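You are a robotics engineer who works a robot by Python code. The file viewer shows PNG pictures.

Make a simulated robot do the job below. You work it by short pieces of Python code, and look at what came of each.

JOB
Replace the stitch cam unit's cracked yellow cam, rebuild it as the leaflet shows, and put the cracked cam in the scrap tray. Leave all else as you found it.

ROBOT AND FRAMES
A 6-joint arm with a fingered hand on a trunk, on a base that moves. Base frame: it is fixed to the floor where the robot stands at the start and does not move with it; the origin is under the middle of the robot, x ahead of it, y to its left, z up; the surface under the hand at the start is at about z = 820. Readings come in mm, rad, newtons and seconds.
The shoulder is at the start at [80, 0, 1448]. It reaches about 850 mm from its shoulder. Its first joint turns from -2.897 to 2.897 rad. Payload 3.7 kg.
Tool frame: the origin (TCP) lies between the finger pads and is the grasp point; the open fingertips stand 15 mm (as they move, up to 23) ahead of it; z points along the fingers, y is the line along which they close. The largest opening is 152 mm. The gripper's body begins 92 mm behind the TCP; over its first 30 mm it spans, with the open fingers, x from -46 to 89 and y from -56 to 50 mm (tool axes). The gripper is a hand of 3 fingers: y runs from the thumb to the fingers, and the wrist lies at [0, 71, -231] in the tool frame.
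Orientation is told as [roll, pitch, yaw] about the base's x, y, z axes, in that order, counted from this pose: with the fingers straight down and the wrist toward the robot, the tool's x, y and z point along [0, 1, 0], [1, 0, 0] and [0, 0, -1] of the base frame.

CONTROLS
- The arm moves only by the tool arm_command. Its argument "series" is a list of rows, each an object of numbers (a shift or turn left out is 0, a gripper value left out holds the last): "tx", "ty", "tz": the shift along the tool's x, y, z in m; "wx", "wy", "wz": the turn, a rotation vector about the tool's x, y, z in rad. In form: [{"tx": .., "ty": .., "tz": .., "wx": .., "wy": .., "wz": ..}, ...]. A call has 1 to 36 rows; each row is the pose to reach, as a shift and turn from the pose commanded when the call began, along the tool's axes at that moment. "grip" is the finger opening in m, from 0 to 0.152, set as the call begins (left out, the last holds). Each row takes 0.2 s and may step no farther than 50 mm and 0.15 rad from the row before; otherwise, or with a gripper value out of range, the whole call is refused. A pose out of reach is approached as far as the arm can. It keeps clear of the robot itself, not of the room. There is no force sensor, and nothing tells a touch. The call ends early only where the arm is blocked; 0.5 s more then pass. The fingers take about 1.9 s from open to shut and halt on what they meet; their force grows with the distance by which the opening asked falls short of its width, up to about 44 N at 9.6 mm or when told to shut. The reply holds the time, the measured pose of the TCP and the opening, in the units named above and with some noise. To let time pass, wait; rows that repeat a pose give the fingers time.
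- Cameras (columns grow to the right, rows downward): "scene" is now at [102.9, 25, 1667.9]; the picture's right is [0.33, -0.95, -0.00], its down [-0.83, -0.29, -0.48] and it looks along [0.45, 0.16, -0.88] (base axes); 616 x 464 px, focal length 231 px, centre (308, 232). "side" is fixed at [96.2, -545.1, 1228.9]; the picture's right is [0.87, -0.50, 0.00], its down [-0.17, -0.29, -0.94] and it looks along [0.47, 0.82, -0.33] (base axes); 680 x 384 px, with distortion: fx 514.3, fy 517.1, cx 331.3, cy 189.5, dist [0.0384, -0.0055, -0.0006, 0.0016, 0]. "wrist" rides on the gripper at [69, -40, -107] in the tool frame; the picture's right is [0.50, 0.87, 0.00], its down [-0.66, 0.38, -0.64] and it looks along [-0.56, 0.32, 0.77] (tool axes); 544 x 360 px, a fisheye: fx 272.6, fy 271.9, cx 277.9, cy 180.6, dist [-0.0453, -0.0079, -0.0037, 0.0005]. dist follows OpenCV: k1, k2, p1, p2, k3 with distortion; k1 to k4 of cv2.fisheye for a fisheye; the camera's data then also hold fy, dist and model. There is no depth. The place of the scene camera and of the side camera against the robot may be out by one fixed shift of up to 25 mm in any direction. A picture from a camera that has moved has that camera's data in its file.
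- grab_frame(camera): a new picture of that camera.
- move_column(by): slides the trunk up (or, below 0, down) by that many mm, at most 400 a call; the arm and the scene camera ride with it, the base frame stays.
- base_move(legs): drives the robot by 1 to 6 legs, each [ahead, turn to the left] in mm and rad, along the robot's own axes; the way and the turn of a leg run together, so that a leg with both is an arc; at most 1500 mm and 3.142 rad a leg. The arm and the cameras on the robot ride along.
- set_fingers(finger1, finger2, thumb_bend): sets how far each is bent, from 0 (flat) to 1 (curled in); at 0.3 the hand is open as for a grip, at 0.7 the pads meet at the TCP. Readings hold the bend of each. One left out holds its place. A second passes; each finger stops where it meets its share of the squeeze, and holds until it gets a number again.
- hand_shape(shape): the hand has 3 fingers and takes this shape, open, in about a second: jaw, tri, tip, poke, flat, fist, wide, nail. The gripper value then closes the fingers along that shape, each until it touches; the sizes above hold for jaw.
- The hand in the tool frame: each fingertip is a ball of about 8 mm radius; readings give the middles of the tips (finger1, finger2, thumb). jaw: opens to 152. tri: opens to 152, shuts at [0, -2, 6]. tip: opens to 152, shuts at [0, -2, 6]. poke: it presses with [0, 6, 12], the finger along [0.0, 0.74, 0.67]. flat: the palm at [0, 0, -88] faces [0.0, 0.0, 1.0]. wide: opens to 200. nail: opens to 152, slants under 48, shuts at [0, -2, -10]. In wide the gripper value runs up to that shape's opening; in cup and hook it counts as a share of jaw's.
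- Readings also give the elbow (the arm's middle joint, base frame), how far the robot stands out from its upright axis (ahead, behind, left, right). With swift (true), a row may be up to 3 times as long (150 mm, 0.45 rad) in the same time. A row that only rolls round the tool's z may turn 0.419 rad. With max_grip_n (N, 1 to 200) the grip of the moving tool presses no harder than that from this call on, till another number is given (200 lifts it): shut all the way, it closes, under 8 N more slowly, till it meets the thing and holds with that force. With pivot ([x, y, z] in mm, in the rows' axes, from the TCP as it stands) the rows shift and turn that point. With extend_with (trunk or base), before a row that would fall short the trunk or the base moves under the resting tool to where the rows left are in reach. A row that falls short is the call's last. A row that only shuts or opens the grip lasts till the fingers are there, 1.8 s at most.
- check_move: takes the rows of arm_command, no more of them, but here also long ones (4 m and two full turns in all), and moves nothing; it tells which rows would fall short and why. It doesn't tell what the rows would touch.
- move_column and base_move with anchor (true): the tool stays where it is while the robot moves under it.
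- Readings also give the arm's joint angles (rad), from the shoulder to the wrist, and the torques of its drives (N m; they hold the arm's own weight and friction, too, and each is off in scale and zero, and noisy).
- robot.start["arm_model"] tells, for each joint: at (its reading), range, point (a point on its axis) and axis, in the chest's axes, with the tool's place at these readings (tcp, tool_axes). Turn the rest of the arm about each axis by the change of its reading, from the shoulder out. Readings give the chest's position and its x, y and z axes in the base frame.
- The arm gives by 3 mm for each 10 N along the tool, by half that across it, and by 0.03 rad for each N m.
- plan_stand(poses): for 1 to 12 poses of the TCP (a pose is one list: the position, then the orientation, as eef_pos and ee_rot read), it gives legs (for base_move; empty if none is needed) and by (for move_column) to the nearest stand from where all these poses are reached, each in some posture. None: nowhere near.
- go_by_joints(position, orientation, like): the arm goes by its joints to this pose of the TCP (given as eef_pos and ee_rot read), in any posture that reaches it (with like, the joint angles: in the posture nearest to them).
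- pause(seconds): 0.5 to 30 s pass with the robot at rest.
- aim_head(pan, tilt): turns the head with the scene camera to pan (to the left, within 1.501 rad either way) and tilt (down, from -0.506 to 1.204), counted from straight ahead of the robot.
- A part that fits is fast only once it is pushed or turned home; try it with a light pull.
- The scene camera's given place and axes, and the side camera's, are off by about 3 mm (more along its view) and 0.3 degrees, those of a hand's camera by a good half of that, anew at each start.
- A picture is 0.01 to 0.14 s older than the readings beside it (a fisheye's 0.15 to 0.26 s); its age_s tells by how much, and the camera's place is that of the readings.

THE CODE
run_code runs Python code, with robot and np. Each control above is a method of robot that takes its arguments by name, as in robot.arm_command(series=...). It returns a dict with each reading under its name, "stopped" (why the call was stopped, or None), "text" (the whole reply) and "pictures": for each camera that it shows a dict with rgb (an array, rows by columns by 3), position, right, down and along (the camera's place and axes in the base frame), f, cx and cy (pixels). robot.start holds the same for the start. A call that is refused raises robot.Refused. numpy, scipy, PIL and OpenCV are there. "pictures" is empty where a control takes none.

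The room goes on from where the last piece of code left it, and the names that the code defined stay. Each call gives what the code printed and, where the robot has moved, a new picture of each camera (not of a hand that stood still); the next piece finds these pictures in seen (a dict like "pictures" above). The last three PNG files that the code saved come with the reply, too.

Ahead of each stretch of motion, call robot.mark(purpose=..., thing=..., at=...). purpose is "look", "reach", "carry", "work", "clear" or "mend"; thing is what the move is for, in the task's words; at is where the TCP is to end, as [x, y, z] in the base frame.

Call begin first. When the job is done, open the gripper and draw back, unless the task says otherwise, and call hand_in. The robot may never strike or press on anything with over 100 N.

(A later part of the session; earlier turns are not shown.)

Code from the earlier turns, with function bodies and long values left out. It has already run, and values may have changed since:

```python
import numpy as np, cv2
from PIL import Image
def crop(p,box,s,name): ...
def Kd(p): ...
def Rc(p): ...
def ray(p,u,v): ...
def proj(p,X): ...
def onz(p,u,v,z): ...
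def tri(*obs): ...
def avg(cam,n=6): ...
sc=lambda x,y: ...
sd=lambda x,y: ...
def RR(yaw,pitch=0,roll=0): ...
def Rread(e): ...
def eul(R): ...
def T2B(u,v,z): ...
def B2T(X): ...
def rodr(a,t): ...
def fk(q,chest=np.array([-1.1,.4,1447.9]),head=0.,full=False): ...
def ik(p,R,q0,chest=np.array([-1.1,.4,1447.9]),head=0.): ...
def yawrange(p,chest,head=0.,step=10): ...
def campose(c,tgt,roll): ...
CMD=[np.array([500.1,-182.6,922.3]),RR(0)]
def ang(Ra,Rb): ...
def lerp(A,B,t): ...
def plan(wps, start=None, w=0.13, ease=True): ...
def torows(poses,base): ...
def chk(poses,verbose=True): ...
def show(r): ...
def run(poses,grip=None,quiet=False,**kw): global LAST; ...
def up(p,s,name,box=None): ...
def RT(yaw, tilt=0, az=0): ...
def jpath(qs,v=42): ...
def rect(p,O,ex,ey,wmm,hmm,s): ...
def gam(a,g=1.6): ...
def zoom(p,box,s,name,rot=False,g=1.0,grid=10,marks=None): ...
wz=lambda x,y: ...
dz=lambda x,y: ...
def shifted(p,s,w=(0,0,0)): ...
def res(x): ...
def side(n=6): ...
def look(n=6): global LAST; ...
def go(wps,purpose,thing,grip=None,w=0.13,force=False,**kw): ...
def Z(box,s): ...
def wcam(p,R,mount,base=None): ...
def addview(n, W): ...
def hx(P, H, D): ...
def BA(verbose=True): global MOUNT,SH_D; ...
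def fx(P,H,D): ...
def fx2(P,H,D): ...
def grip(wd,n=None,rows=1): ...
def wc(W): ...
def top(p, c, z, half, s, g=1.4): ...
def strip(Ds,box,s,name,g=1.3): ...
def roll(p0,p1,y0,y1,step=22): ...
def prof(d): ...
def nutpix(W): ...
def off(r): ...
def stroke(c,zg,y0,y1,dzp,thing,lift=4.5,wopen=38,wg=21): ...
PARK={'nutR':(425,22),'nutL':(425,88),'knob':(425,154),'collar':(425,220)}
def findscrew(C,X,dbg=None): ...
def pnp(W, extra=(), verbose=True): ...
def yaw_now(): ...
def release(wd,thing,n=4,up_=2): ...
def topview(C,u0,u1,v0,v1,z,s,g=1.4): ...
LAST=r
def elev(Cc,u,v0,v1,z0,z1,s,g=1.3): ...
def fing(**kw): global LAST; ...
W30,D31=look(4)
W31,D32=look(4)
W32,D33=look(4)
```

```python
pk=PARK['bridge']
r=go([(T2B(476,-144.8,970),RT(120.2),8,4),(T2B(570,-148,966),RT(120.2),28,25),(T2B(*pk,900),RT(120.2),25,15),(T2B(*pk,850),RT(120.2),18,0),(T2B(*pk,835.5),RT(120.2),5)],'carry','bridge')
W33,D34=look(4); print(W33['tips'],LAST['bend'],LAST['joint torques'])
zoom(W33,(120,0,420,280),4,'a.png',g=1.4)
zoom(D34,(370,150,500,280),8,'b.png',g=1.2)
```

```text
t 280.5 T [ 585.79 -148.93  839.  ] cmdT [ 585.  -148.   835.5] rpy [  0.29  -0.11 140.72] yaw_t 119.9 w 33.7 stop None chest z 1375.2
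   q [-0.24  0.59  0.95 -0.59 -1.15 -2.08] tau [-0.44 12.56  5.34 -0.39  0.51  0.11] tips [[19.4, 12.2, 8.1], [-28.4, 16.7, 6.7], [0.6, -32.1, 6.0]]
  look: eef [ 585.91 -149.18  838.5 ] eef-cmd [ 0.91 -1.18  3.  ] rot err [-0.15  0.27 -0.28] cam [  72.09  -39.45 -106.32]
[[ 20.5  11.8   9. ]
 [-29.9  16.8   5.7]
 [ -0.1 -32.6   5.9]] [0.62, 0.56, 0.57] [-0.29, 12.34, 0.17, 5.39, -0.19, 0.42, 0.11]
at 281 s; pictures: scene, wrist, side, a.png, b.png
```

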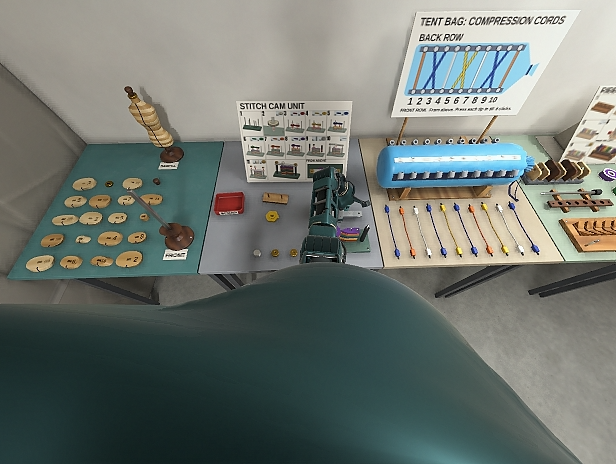

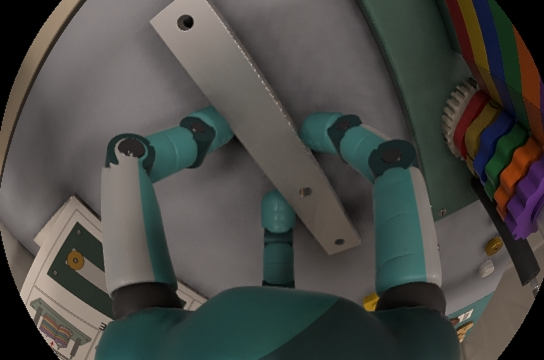

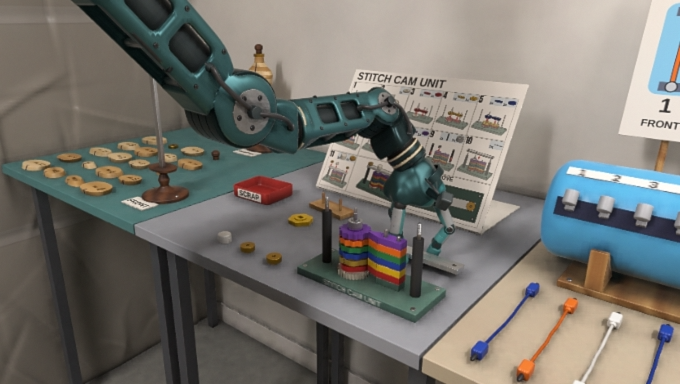

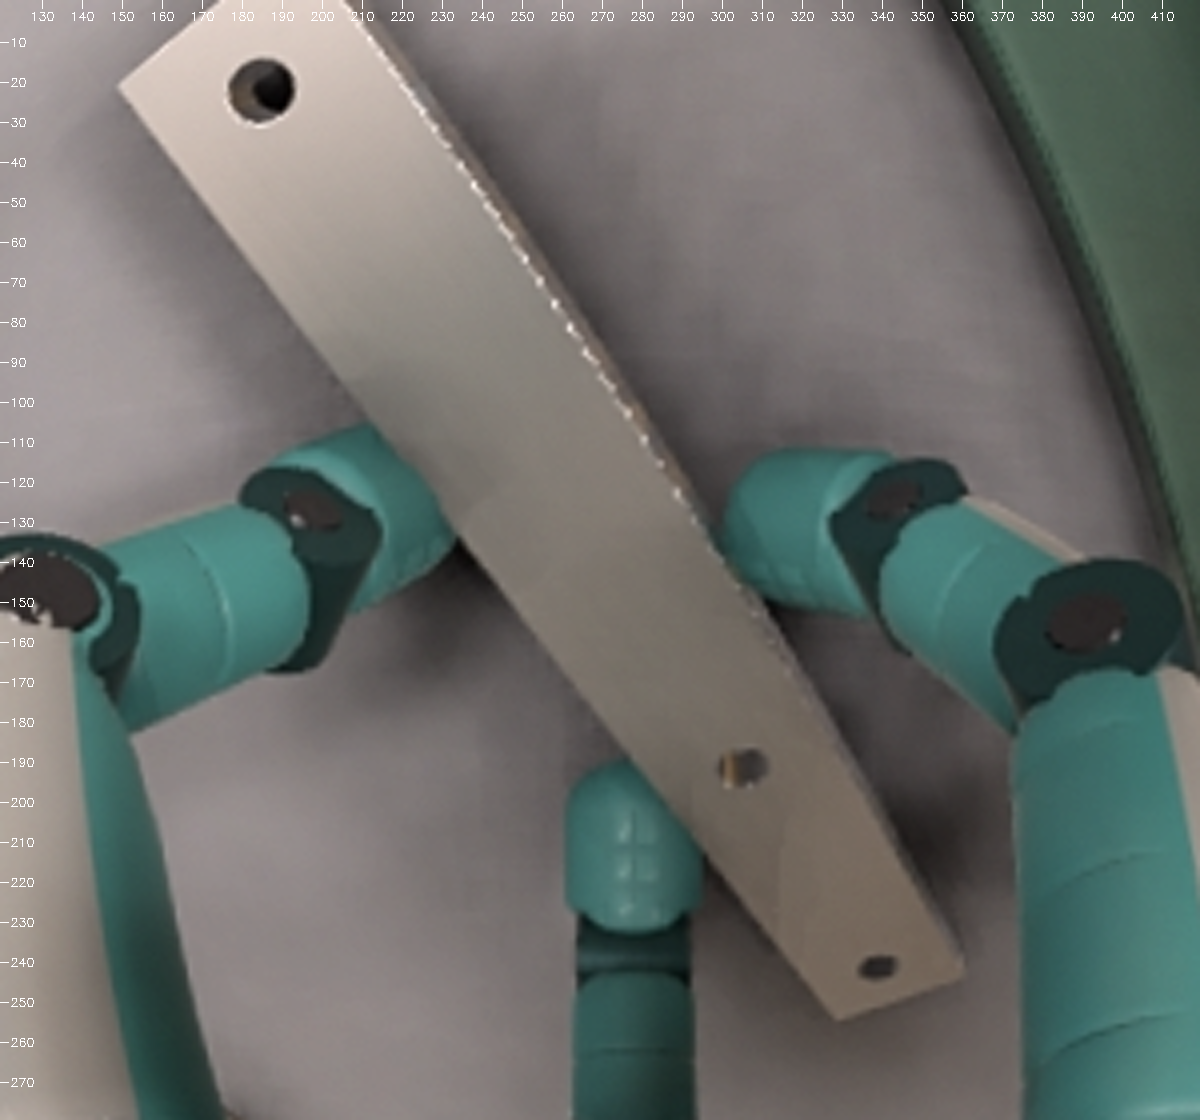

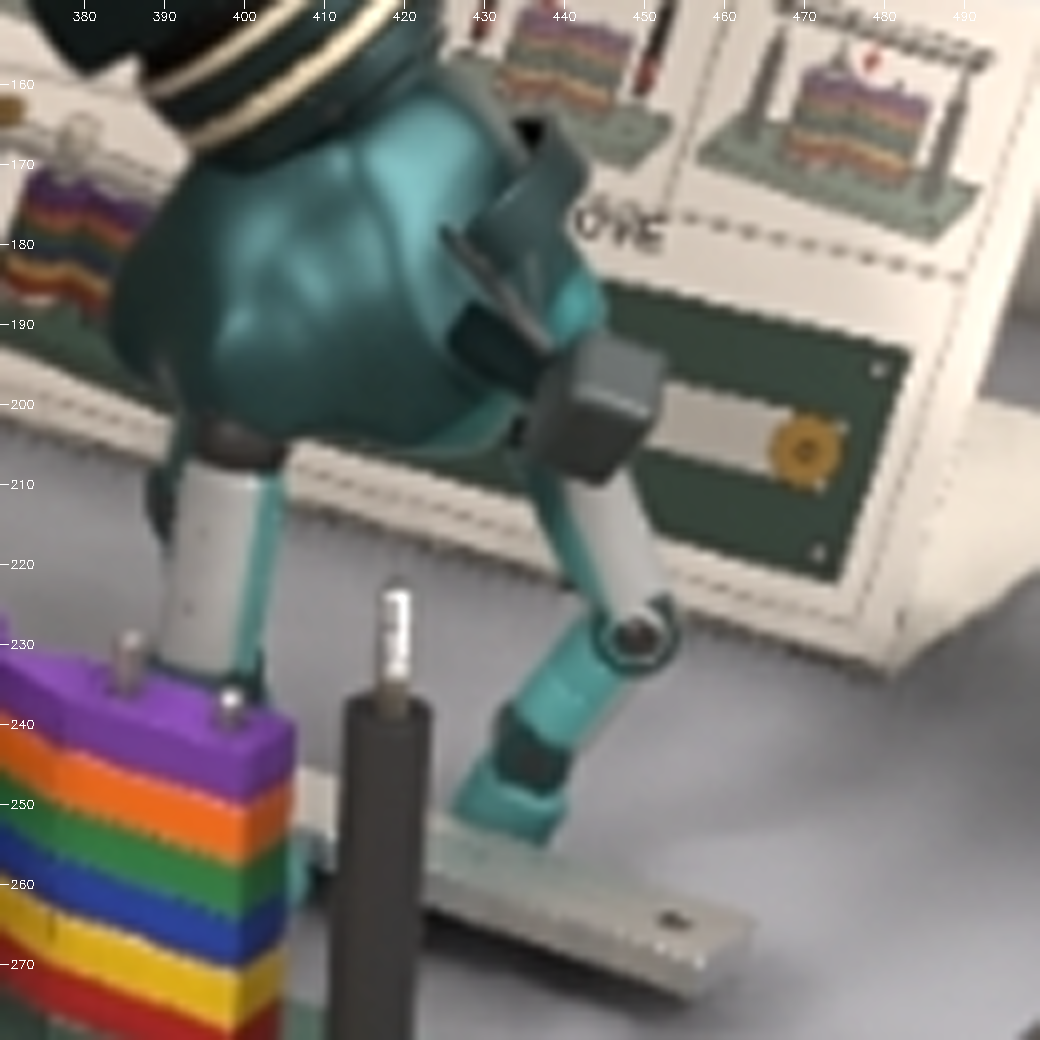

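```python
robot.mark(purpose='clear',thing='bridge',at=T2B(*pk,839).tolist())
r=run([(T2B(*pk,836.5),RT(120.2)),(T2B(*pk,837),RT(120.2)),(T2B(*pk,837.5),RT(120.2)),(T2B(*pk,838.5),RT(120.2))],grip=66,max_grip_n=200)
W34,D35=look(4)
SHAFT=np.array([467.7,-118.3])
r=go([(T2B(*pk,865),RT(120.2),14,8),(T2B(572,-145,950),RT(122),32,25),(T2B(500,-125,975),RT(125),30,20),(T2B(*SHAFT,958),RT(127),18)],'reach','grey collar',grip=56)
W35,D36=look()
C=pnp(W35)
zoom(W35,(190,40,370,220),6,'a.png',g=1.4)
zoom(W34,(100,0,544,300),3,'c.png',g=1.4,grid=0)
zoom(D36,(310,170,480,290),8,'b.png',g=1.2)
```

```text
t 282.2 T [ 585.26 -148.94  839.3 ] cmdT [ 585.  -148.   838.5] rpy [  0.17  -0.23 140.72] yaw_t 119.9 w 67.6 stop None chest z 1374.0
   q [-0.24  0.58  0.97 -0.59 -1.16 -2.09] tau [-0.7  13.33  5.87 -0.59  0.18 -0.11] tips [[34.8, 19.1, 6.5], [-38.2, 21.4, 6.7], [0.4, -43.3, 7.2]]
  look: eef [ 585.35 -148.97  839.5 ] eef-cmd [ 0.35 -0.97  1.  ] rot err [-0.06  0.2  -0.28] cam [  70.51  -40.02 -105.87]
t 285.1 T [ 468.79 -118.17  958.8 ] cmdT [ 467.7 -118.3  958. ] rpy [ -0.06   0.17 148.05] yaw_t 127.3 w 55.1 stop None chest z 1374.1
   q [-0.27  0.27  1.97 -0.5  -1.7  -2.52] tau [-0.46  9.27  5.13 -0.28  0.49  0.01] tips [[31.0, 17.9, 6.7], [-31.4, 17.8, 6.2], [-0.9, -36.2, 5.8]]
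  look: eef [ 469.16 -118.31  958.8 ] eef-cmd [ 1.46 -0.01  0.8 ] rot err [ 0.02 -0.08  0.14] cam [  69.48  -39.91 -105.63]
  pnp n 1 cost 0.4 hand [ 469.62 -118.53  958.14] hand-cmd [ 1.92 -0.23  0.14]
at 286 s; pictures: scene, wrist, side, a.png, c.png, b.png
```

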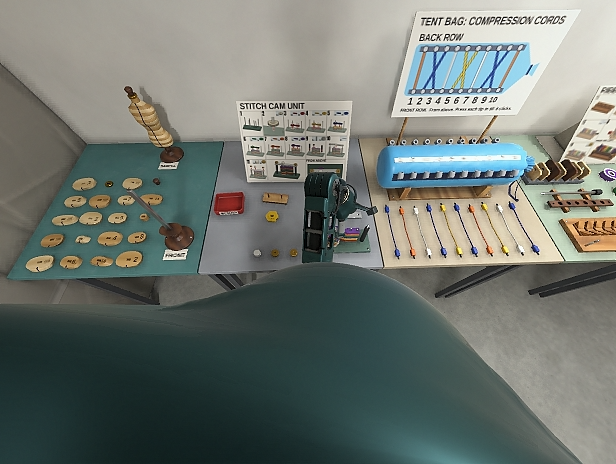

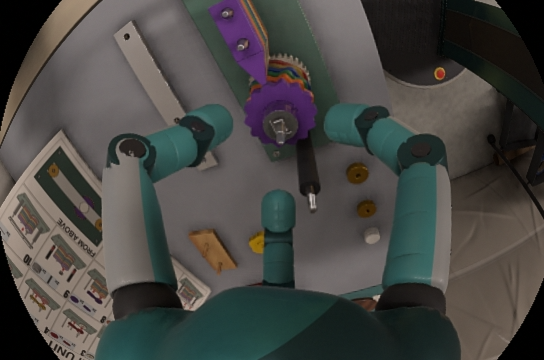

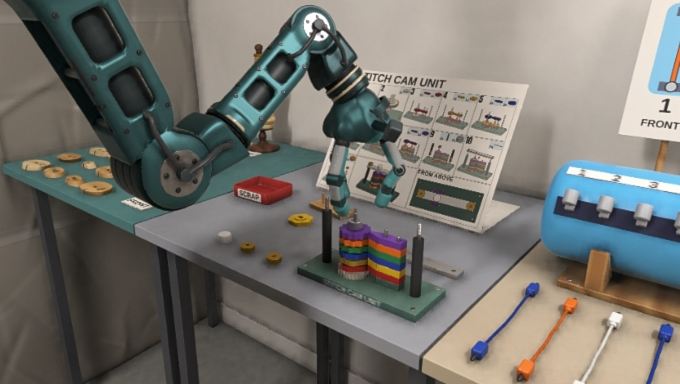

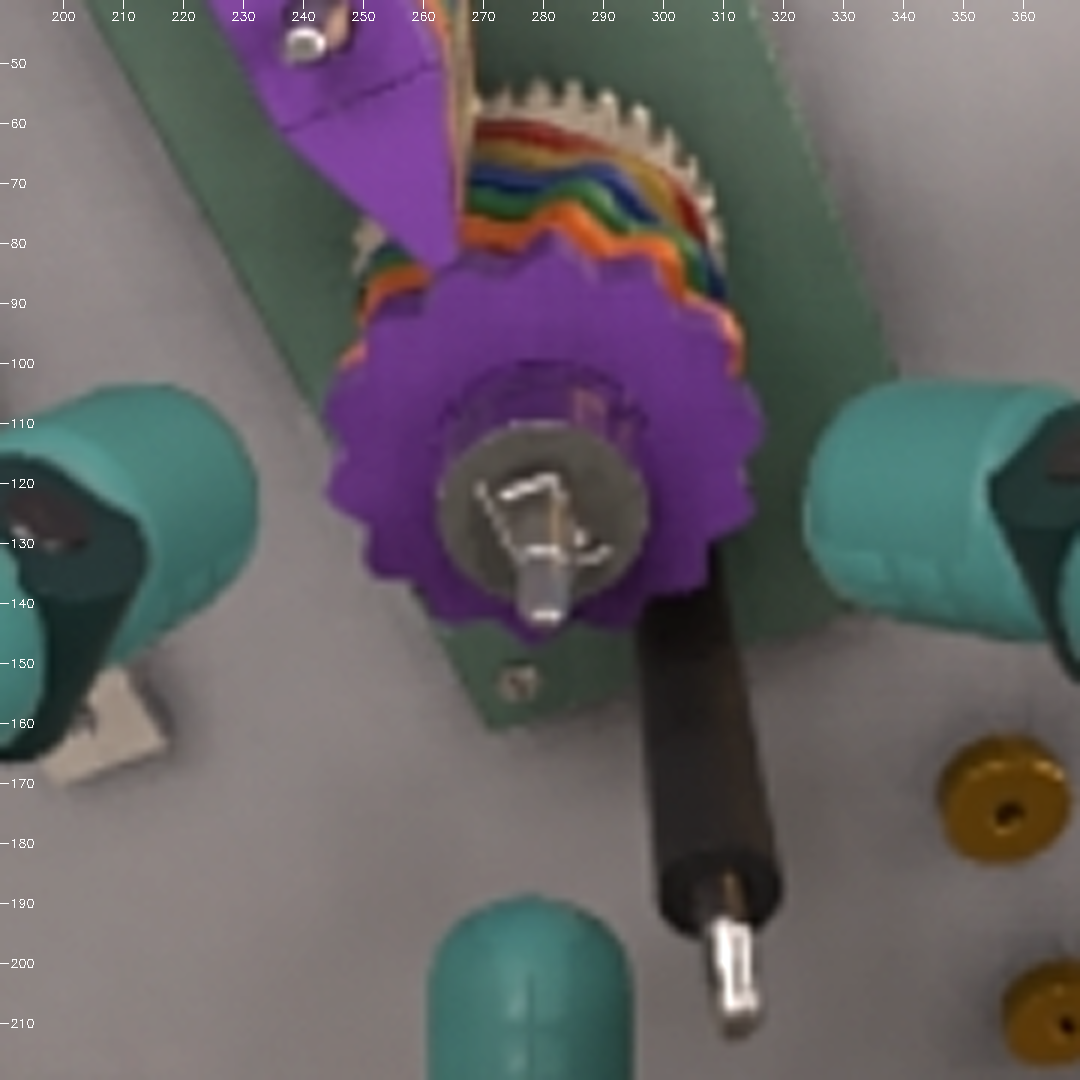

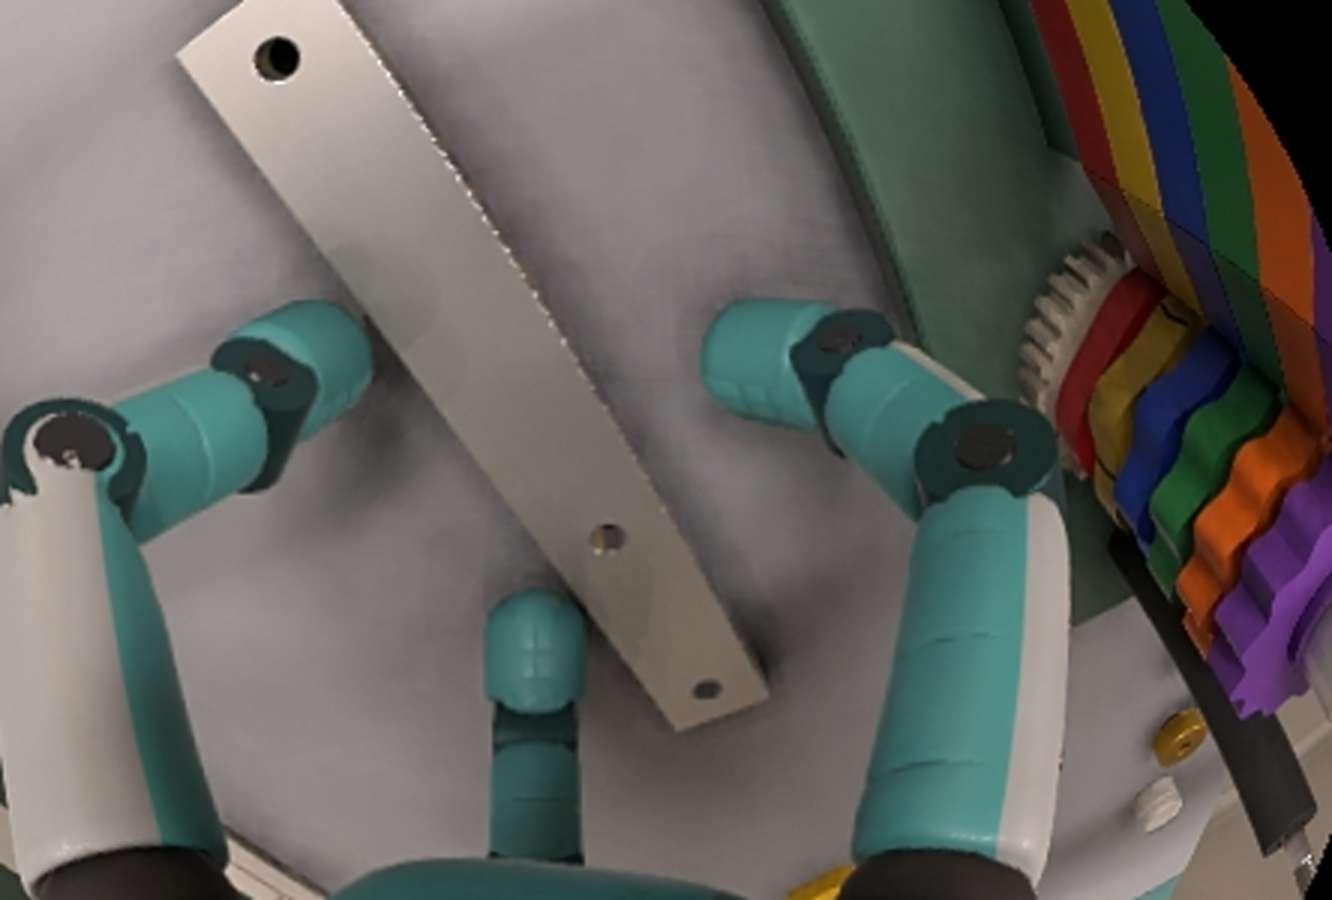

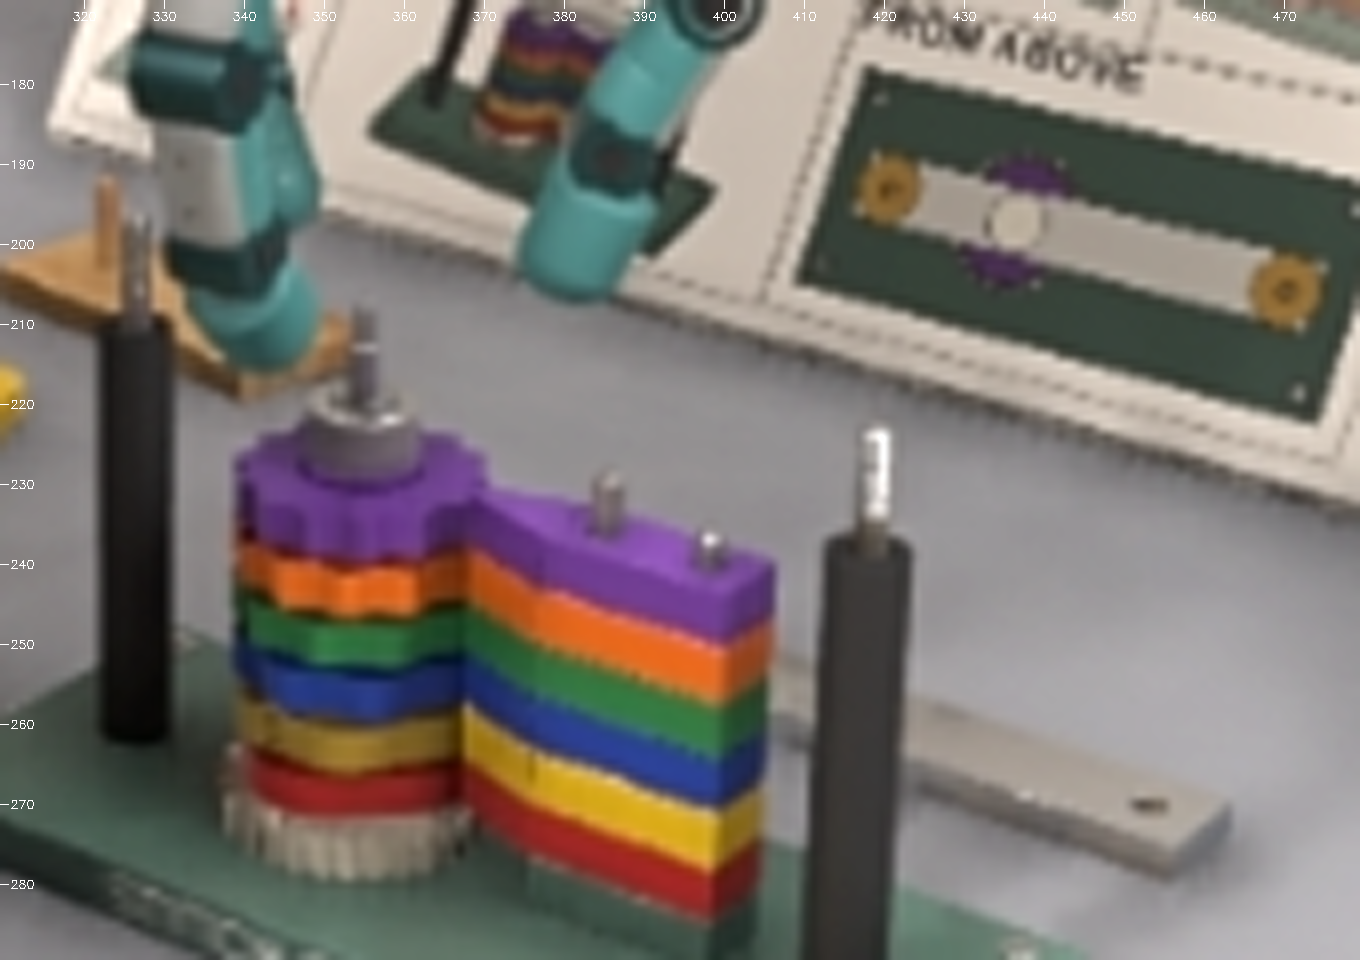

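```python
C35=C
ims=[topview(C,432,504,-160,-82,900,9,1.6),topview(C,432,504,-160,-82,913,9,1.6)]
Image.fromarray(np.hstack(ims)).save('a.png')
Image.fromarray(elev(D36,467.7,-160,-50,880,945,12)).save('b.png')
Image.fromarray(topview(C,440,496,-215,-120,902,12,1.6)).save('c.png')
```

```text
at 286 s; pictures: a.png, b.png, c.png
```

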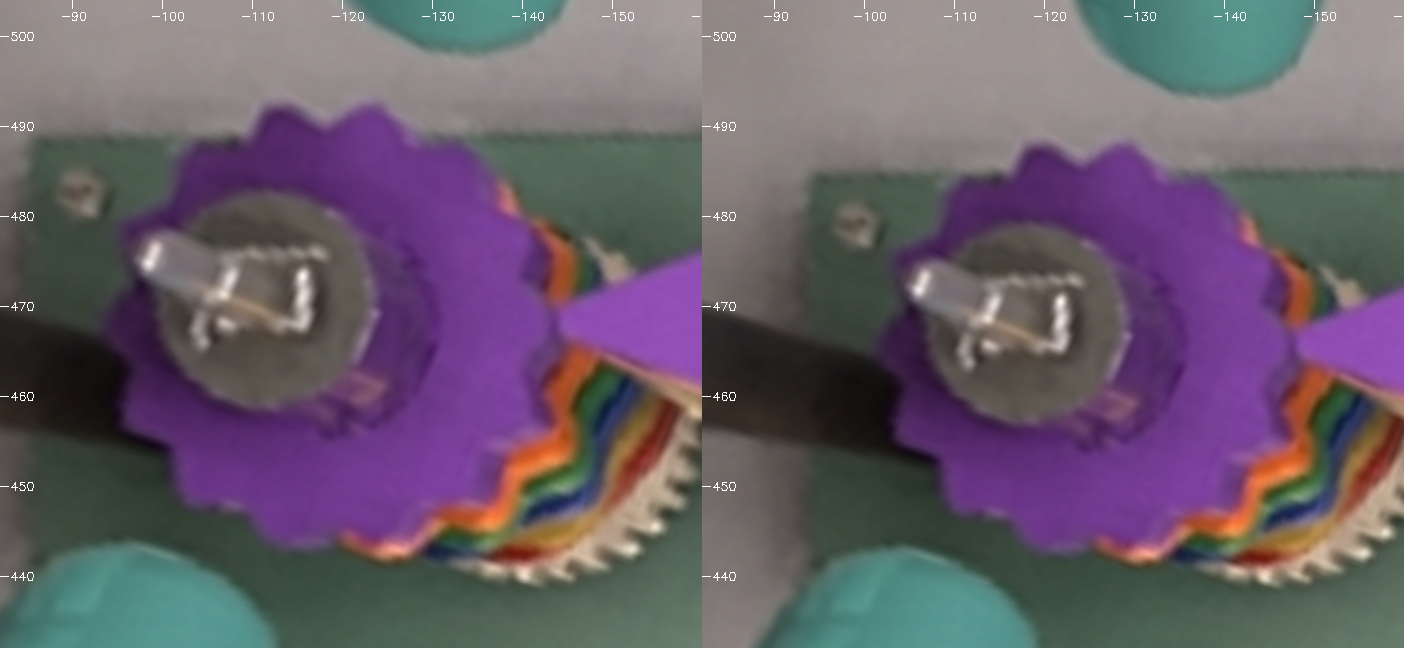

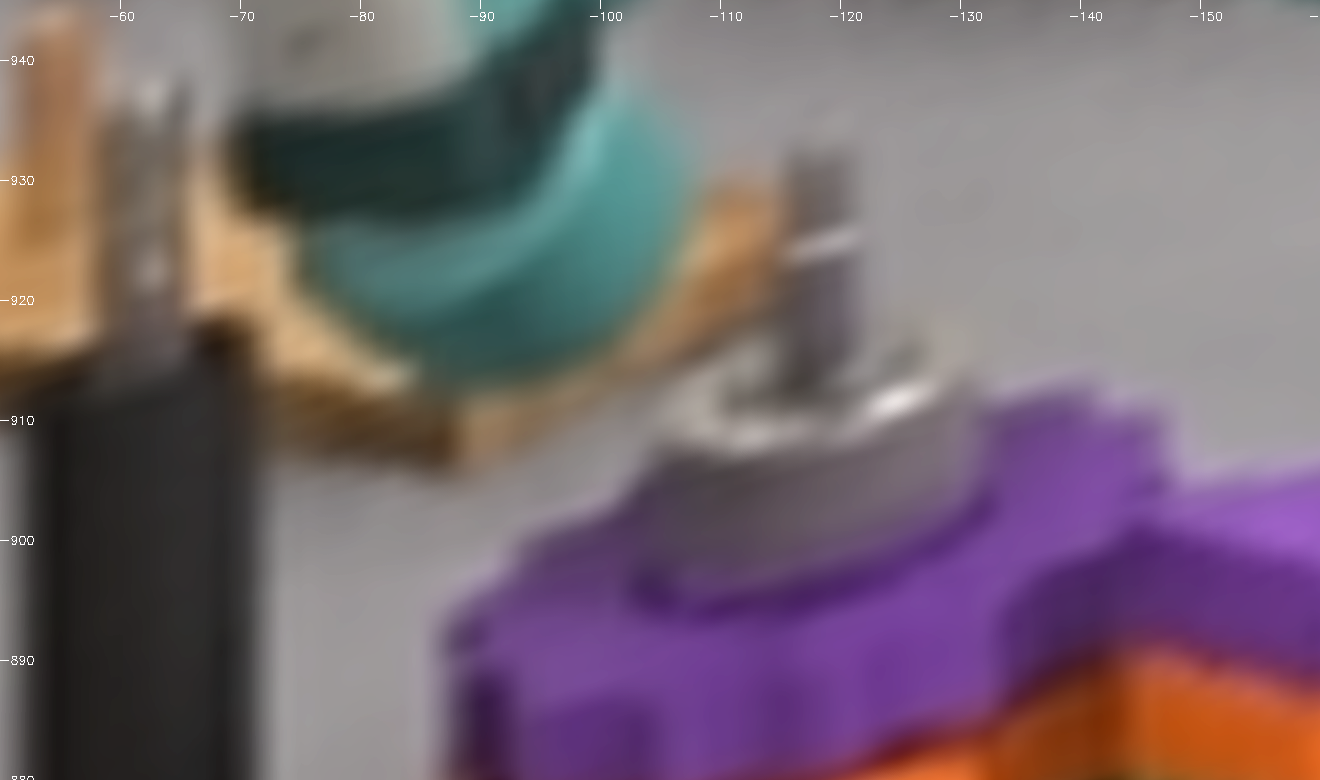

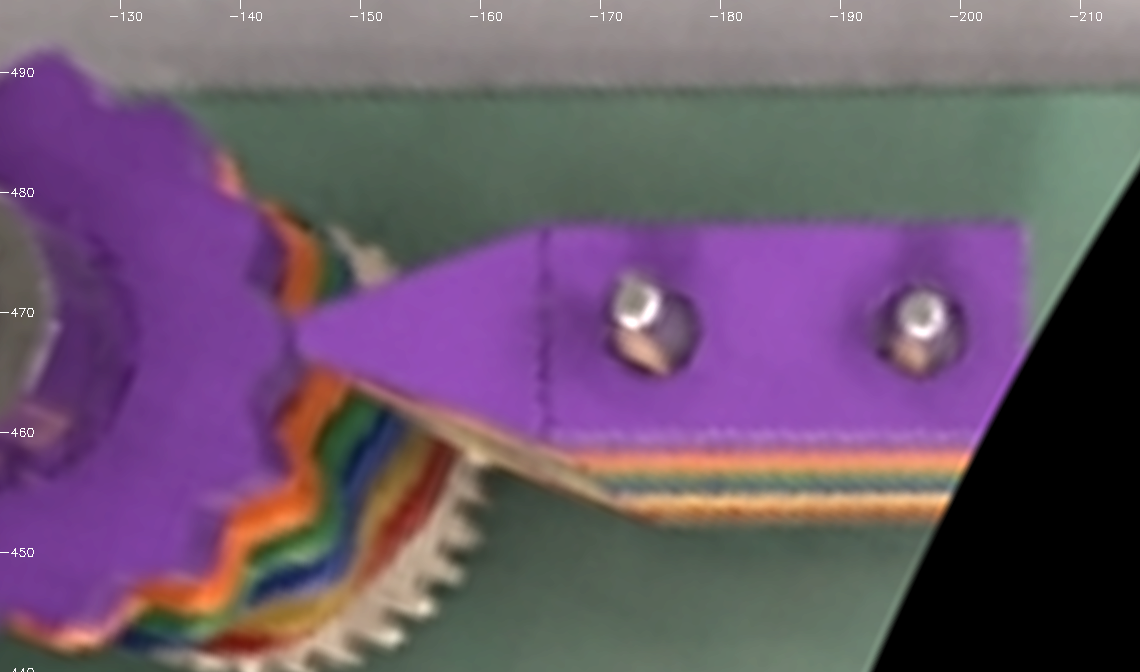

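```python
CMD[0]=CMD[0]+T2B(1.0,-0.1,0.6)
r=go([(T2B(*SHAFT,935),RT(124),14,4),(T2B(*SHAFT,923.8),RT(123),6)],'reach','grey collar',grip=42)
r=grip(20)
W36,D37=look(4)
r=go([(T2B(*SHAFT,936),RT(123),3,0),(T2B(*SHAFT,962),RT(123),7)],'carry','grey collar')
W37,D38=look(6)
C=pnp(W37)
strip([W36,W37],(225,80,335,210),7,'a.png',1.5)
zoom(D38,(320,170,400,260),12,'b.png',g=1.2)
```

```text
t 286.8 T [ 467.3 -119.   923.3] cmdT [ 467.7 -118.3  923.8] rpy [ -0.17   0.11 144.04] yaw_t 123.2 w 43.7 stop None chest z 1374.0
   q [-0.28  0.23  1.88 -0.53 -1.62 -2.4 ] tau [-0.7   8.42  5.97 -0.42  0.39 -0.01] tips [[24.8, 14.2, 5.7], [-25.5, 15.8, 6.2], [0.2, -29.8, 6.1]]
t 288.3 T [ 467.26 -119.09  923.3 ] cmdT [ 467.7 -118.3  923.8] rpy [ -0.17   0.11 144.04] yaw_t 123.2 w 25.4 stop None chest z 1374.0
   q [-0.28  0.23  1.88 -0.53 -1.62 -2.4 ] tau [-0.53  9.1   6.01 -0.35  0.34 -0.08] tips [[13.6, 8.2, 4.1], [-14.6, 7.7, 4.1], [-0.2, -15.7, 4.3]]
  look: eef [ 467.26 -119.09  923.4 ] eef-cmd [-0.44 -0.79 -0.4 ] rot err [ 0.07 -0.19  0.24] cam [  67.84  -38.92 -107.93]
t 291.1 T [ 468.46 -119.33  961.9 ] cmdT [ 467.7 -118.3  962. ] rpy [ -0.17   0.11 144.04] yaw_t 123.2 w 23.2 stop None chest z 1374.0
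   q [-0.27  0.28  1.96 -0.54 -1.74 -2.47] tau [-0.25  9.33  5.61 -0.38  0.36 -0.05] tips [[13.6, 8.2, 4.1], [-14.1, 7.7, 4.1], [-0.4, -15.9, 5.0]]
  look: eef [ 468.46 -119.33  961.6 ] eef-cmd [ 0.76 -1.03 -0.4 ] rot err [ 0.07 -0.19  0.24] cam [  70.02  -39.14 -108.93]
  pnp n 0 cost 0.0 hand [ 467.92 -119.17  962.56] hand-cmd [ 0.22 -0.87  0.56]
at 292 s; pictures: scene, wrist, side, a.png, b.png
```

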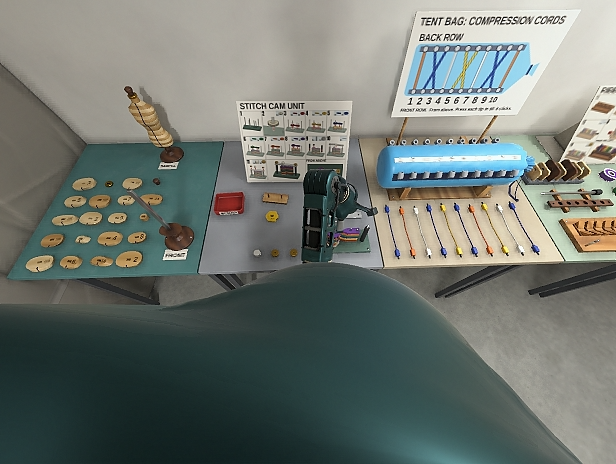

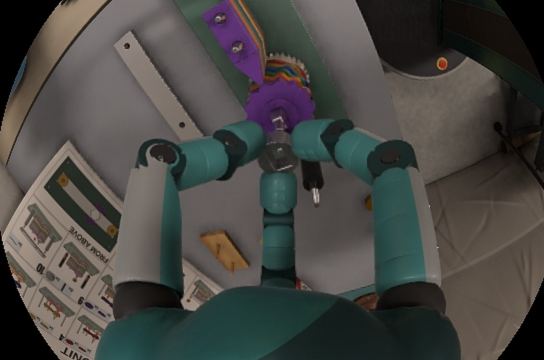

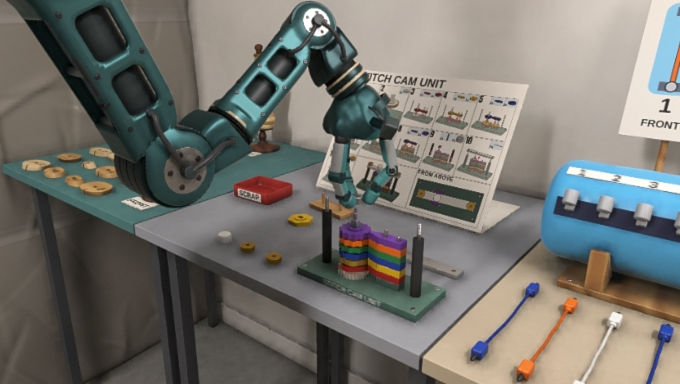

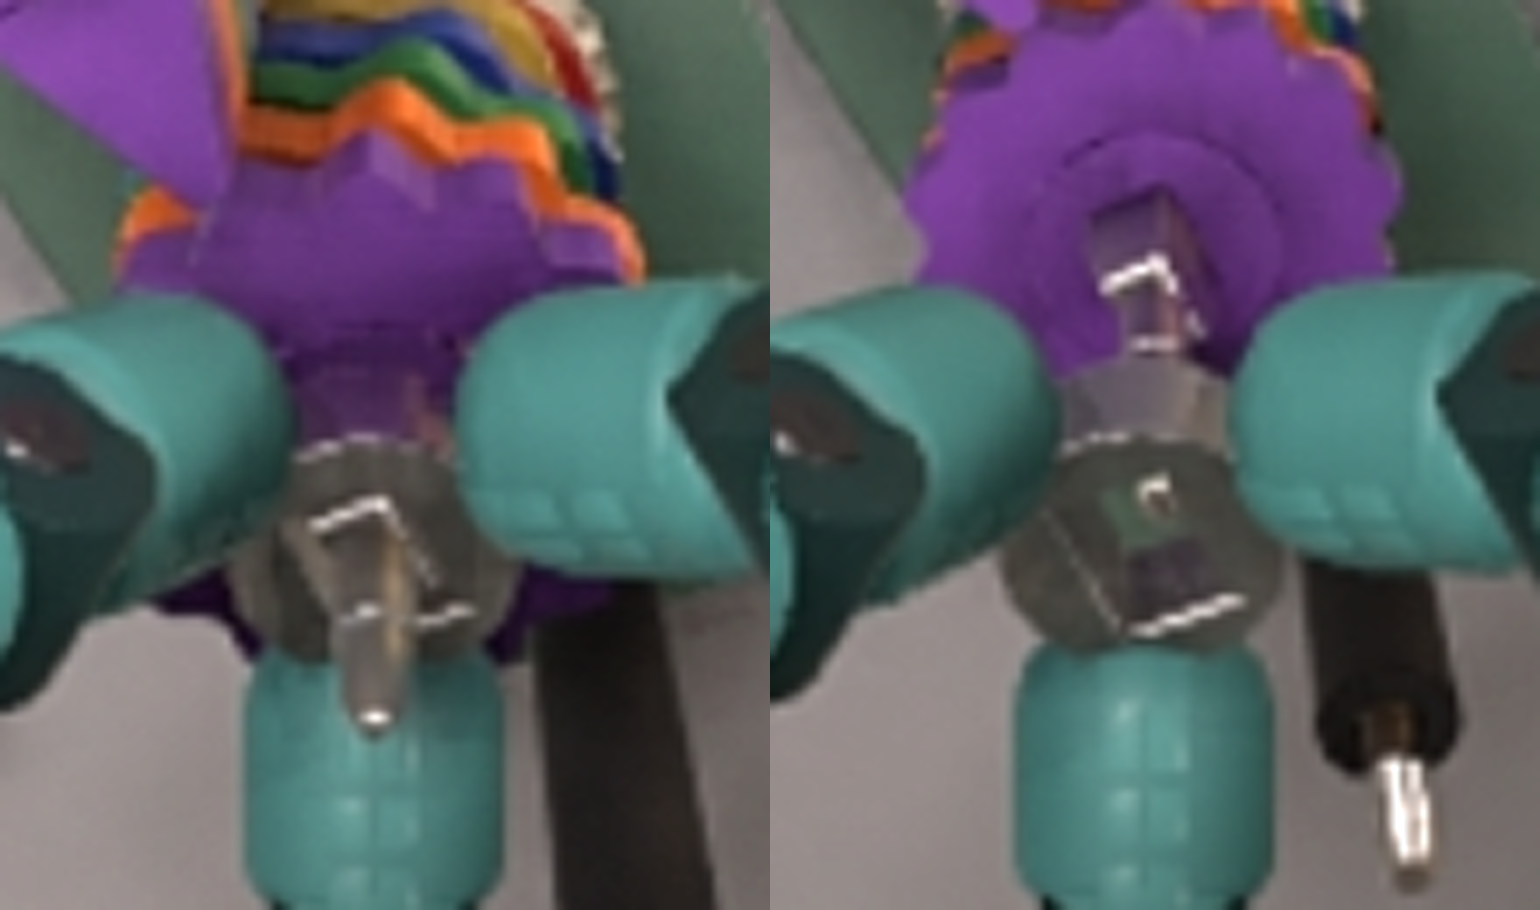

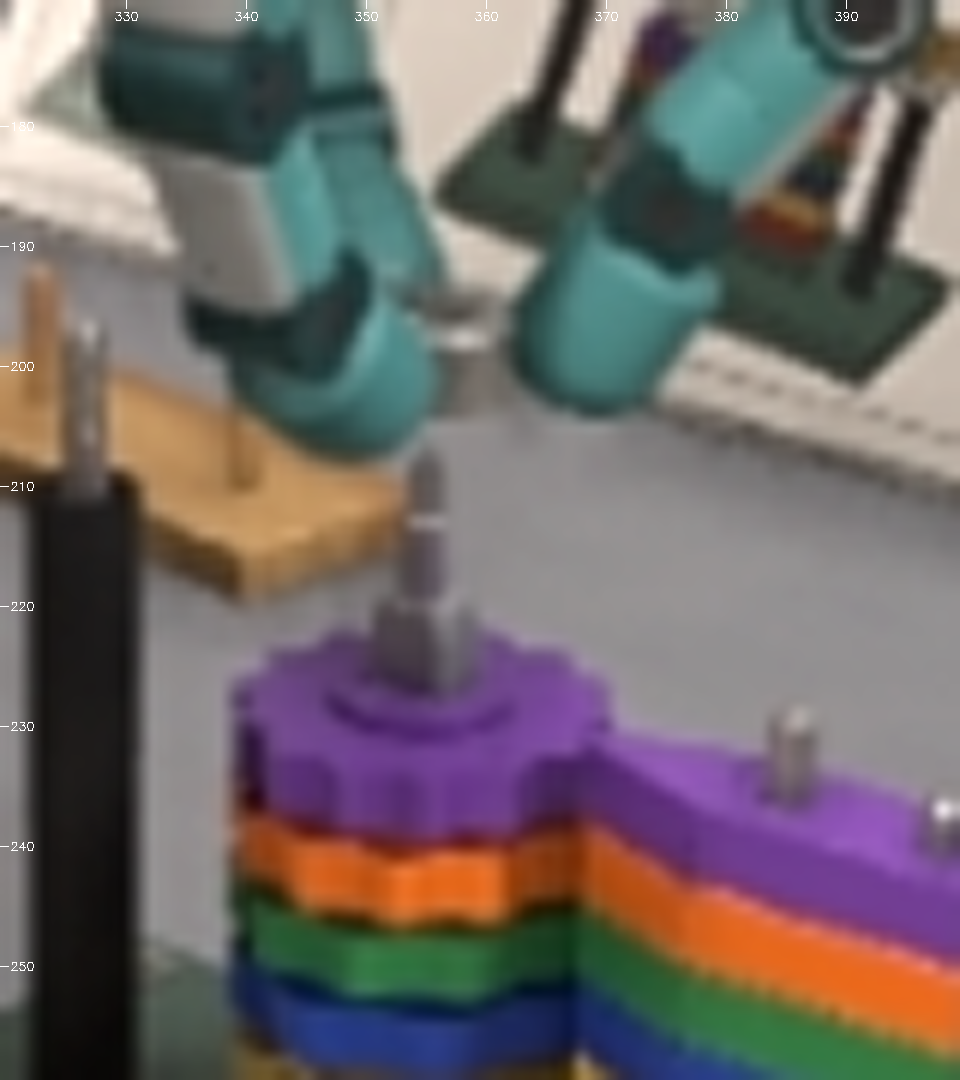

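```python
def setdown(pk,yaw,z,thing,wopen,zc=972,via=None):
    c=B2T(CMD[0]); d=np.array(pk)-c[:2]; L=np.linalg.norm(d); e=d/L; y0=yaw_now()
    w1=c[:2]+e*min(75,L*.5); w2=np.array(pk)-e*12
    wps=[(T2B(c[0],c[1],zc),RT(y0),10,5),(T2B(*w1,zc+2),RT(y0+(yaw-y0)*.3),32,25),(T2B(*w2,895),RT(yaw),38,25),(T2B(*pk,850),RT(yaw),20,0),(T2B(*pk,z),RT(yaw),6)]
    r=go(wps,'carry',thing)
    W,D=look(4); r=release(wopen,thing); W2_,D2_=look(4)
    return W,W2_
def toshaft(z,yaw,thing,grip_,purpose='reach',zc=975):
    c=B2T(CMD[0]); y0=yaw_now(); d=SHAFT-c[:2]; L=np.linalg.norm(d); e=d/L
    wps=[(T2B(c[0],c[1],862),RT(y0),12,8),(T2B(*(c[:2]+e*15),905),RT(y0),28,25),(T2B(*(SHAFT-e*min(115,L*.7)),zc),RT(yaw+(y0-yaw)*.3),38,25),(T2B(*(SHAFT-e*8),zc),RT(yaw),30,8),(T2B(*SHAFT,z),RT(yaw),12)]
    return go(wps,purpose,thing,grip=grip_)
REC={}
REC['collar']=setdown(PARK['collar'],143,834.4,'grey collar',42,zc=966)
r=toshaft(940,123,'purple cam',None)
W38,D39=look()
strip(REC['collar'],(225,100,335,210),6,'a.png',1.6)
```

```text
t 295.2 T [424.49 219.14 832.7 ] cmdT [425.  220.  834.4] rpy [ -0.17  -0.06 163.87] yaw_t 143.1 w 23.5 stop None chest z 1374.1
   q [-1.14  0.34  1.36 -0.69 -1.58 -1.77] tau [-0.43  9.1   5.66 -0.42  0.   -0.05] tips [[13.6, 8.2, 4.1], [-14.1, 7.7, 4.1], [0.1, -16.3, 5.3]]
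  look: eef [424.45 219.05 832.7 ] eef-cmd [-0.55 -0.95 -1.7 ] rot err [0.18 0.01 0.07] cam [  69.39  -39.21 -108.85]
t 297.8 T [423.85 218.32 835.4 ] cmdT [425.  220.  836.4] rpy [ -0.11  -0.11 163.87] yaw_t 143.1 w 42.6 stop None chest z 1374.0
   q [-1.14  0.35  1.37 -0.69 -1.58 -1.77] tau [-0.35 10.35  5.34 -0.66  0.02 -0.05] tips [[27.7, 15.9, 5.7], [-27.2, 15.2, 6.6], [-0.4, -29.5, 7.4]]
  look: eef [423.63 218.29 835.3 ] eef-cmd [-1.37 -1.71 -1.1 ] rot err [0.14 0.08 0.07] cam [  67.94  -39.49 -106.82]
t 302.1 T [ 465.92 -119.54  939.4 ] cmdT [ 467.7 -118.3  940. ] rpy [  0.    -0.17 143.81] yaw_t 123.0 w 42.3 stop None chest z 1374.0
   q [-0.27  0.25  1.92 -0.53 -1.67 -2.43] tau [-0.48  9.14  5.59 -0.46  0.38  0.04] tips [[25.3, 15.7, 5.5], [-26.1, 15.6, 5.9], [0.0, -29.1, 6.0]]
  look: eef [ 466.17 -119.43  939.5 ] eef-cmd [-1.53 -1.13 -0.5 ] rot err [0.1  0.14 0.01] cam [  69.66  -40.98 -105.72]
at 303 s; pictures: scene, wrist, side, a.png
```

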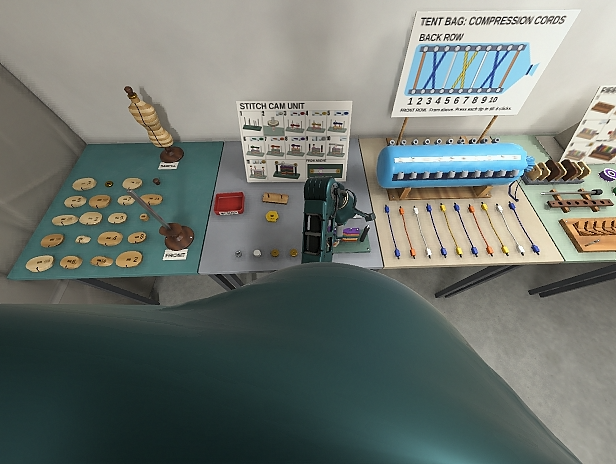

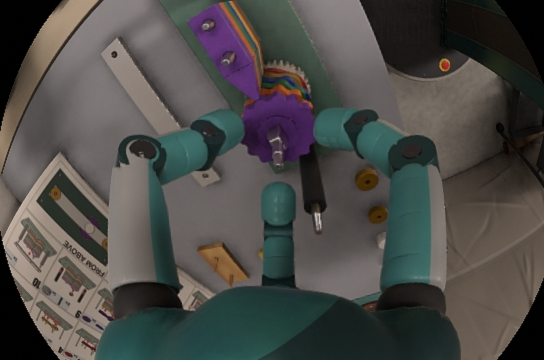

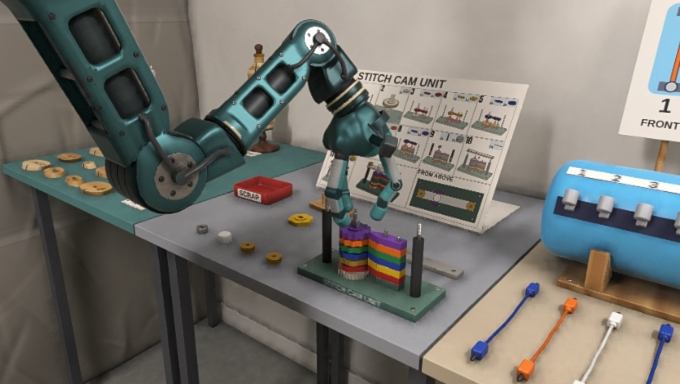

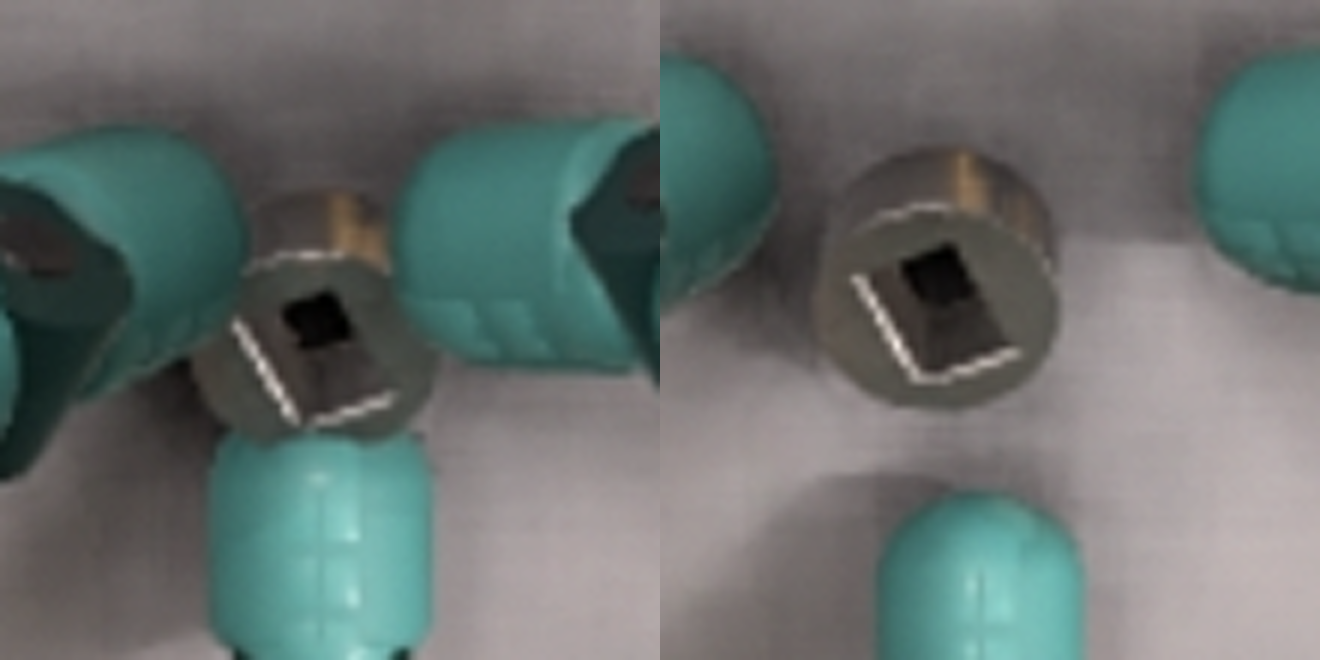

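```python
C38=pnp(W38)
CMD[0]=CMD[0]+T2B(-0.7,-0.8,-0.4)
r=go([(T2B(*SHAFT,930),RT(123),5,0),(T2B(*SHAFT,910.8),RT(123),7)],'reach','purple cam',grip=66)
W39,D40=look(4)
r=grip(42,15)
W40,D41=look(4); print(W40['tips'])
strip([W39,W40],(200,80,360,230),5,'a.png',1.5)
zoom(D41,(320,170,400,260),12,'b.png',g=1.2)
```

```text
pnp n 0 cost 0.0 hand [ 466.29 -119.93  938.86] hand-cmd [-1.41 -1.63 -1.14]
t 304.0 T [ 468.51 -118.07  912.  ] cmdT [ 467.7 -118.3  910.8] rpy [  0.    -0.17 143.81] yaw_t 123.0 w 64.8 stop None chest z 1374.0
   q [-0.28  0.22  1.84 -0.53 -1.59 -2.37] tau [-0.28  8.54  6.09 -0.49  0.33  0.01] tips [[36.1, 20.8, 7.0], [-35.7, 21.8, 6.4], [-0.3, -41.3, 6.5]]
  look: eef [ 468.42 -118.03  912.1 ] eef-cmd [0.72 0.27 1.3 ] rot err [0.03 0.05 0.01] cam [  70.13  -38.68 -107.34]
t 305.7 T [ 468.34 -118.22  911.9 ] cmdT [ 467.7 -118.3  910.8] rpy [  0.    -0.17 143.81] yaw_t 123.0 w 47.5 stop None chest z 1374.0
   q [-0.28  0.22  1.84 -0.53 -1.59 -2.37] tau [-0.75  7.98  5.52 -0.39  0.3   0.01] tips [[26.1, 15.6, 4.8], [-24.0, 14.1, 4.9], [-0.4, -29.8, 5.2]]
  look: eef [ 468.34 -118.22  911.8 ] eef-cmd [0.64 0.08 1.  ] rot err [0.1  0.14 0.01] cam [  70.13  -38.47 -107.42]
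[[ 26.1  15.6   4.8]
 [-24.   14.1   4.9]
 [ -0.4 -29.8   5.2]]
at 306 s; pictures: scene, wrist, side, a.png, b.png
```

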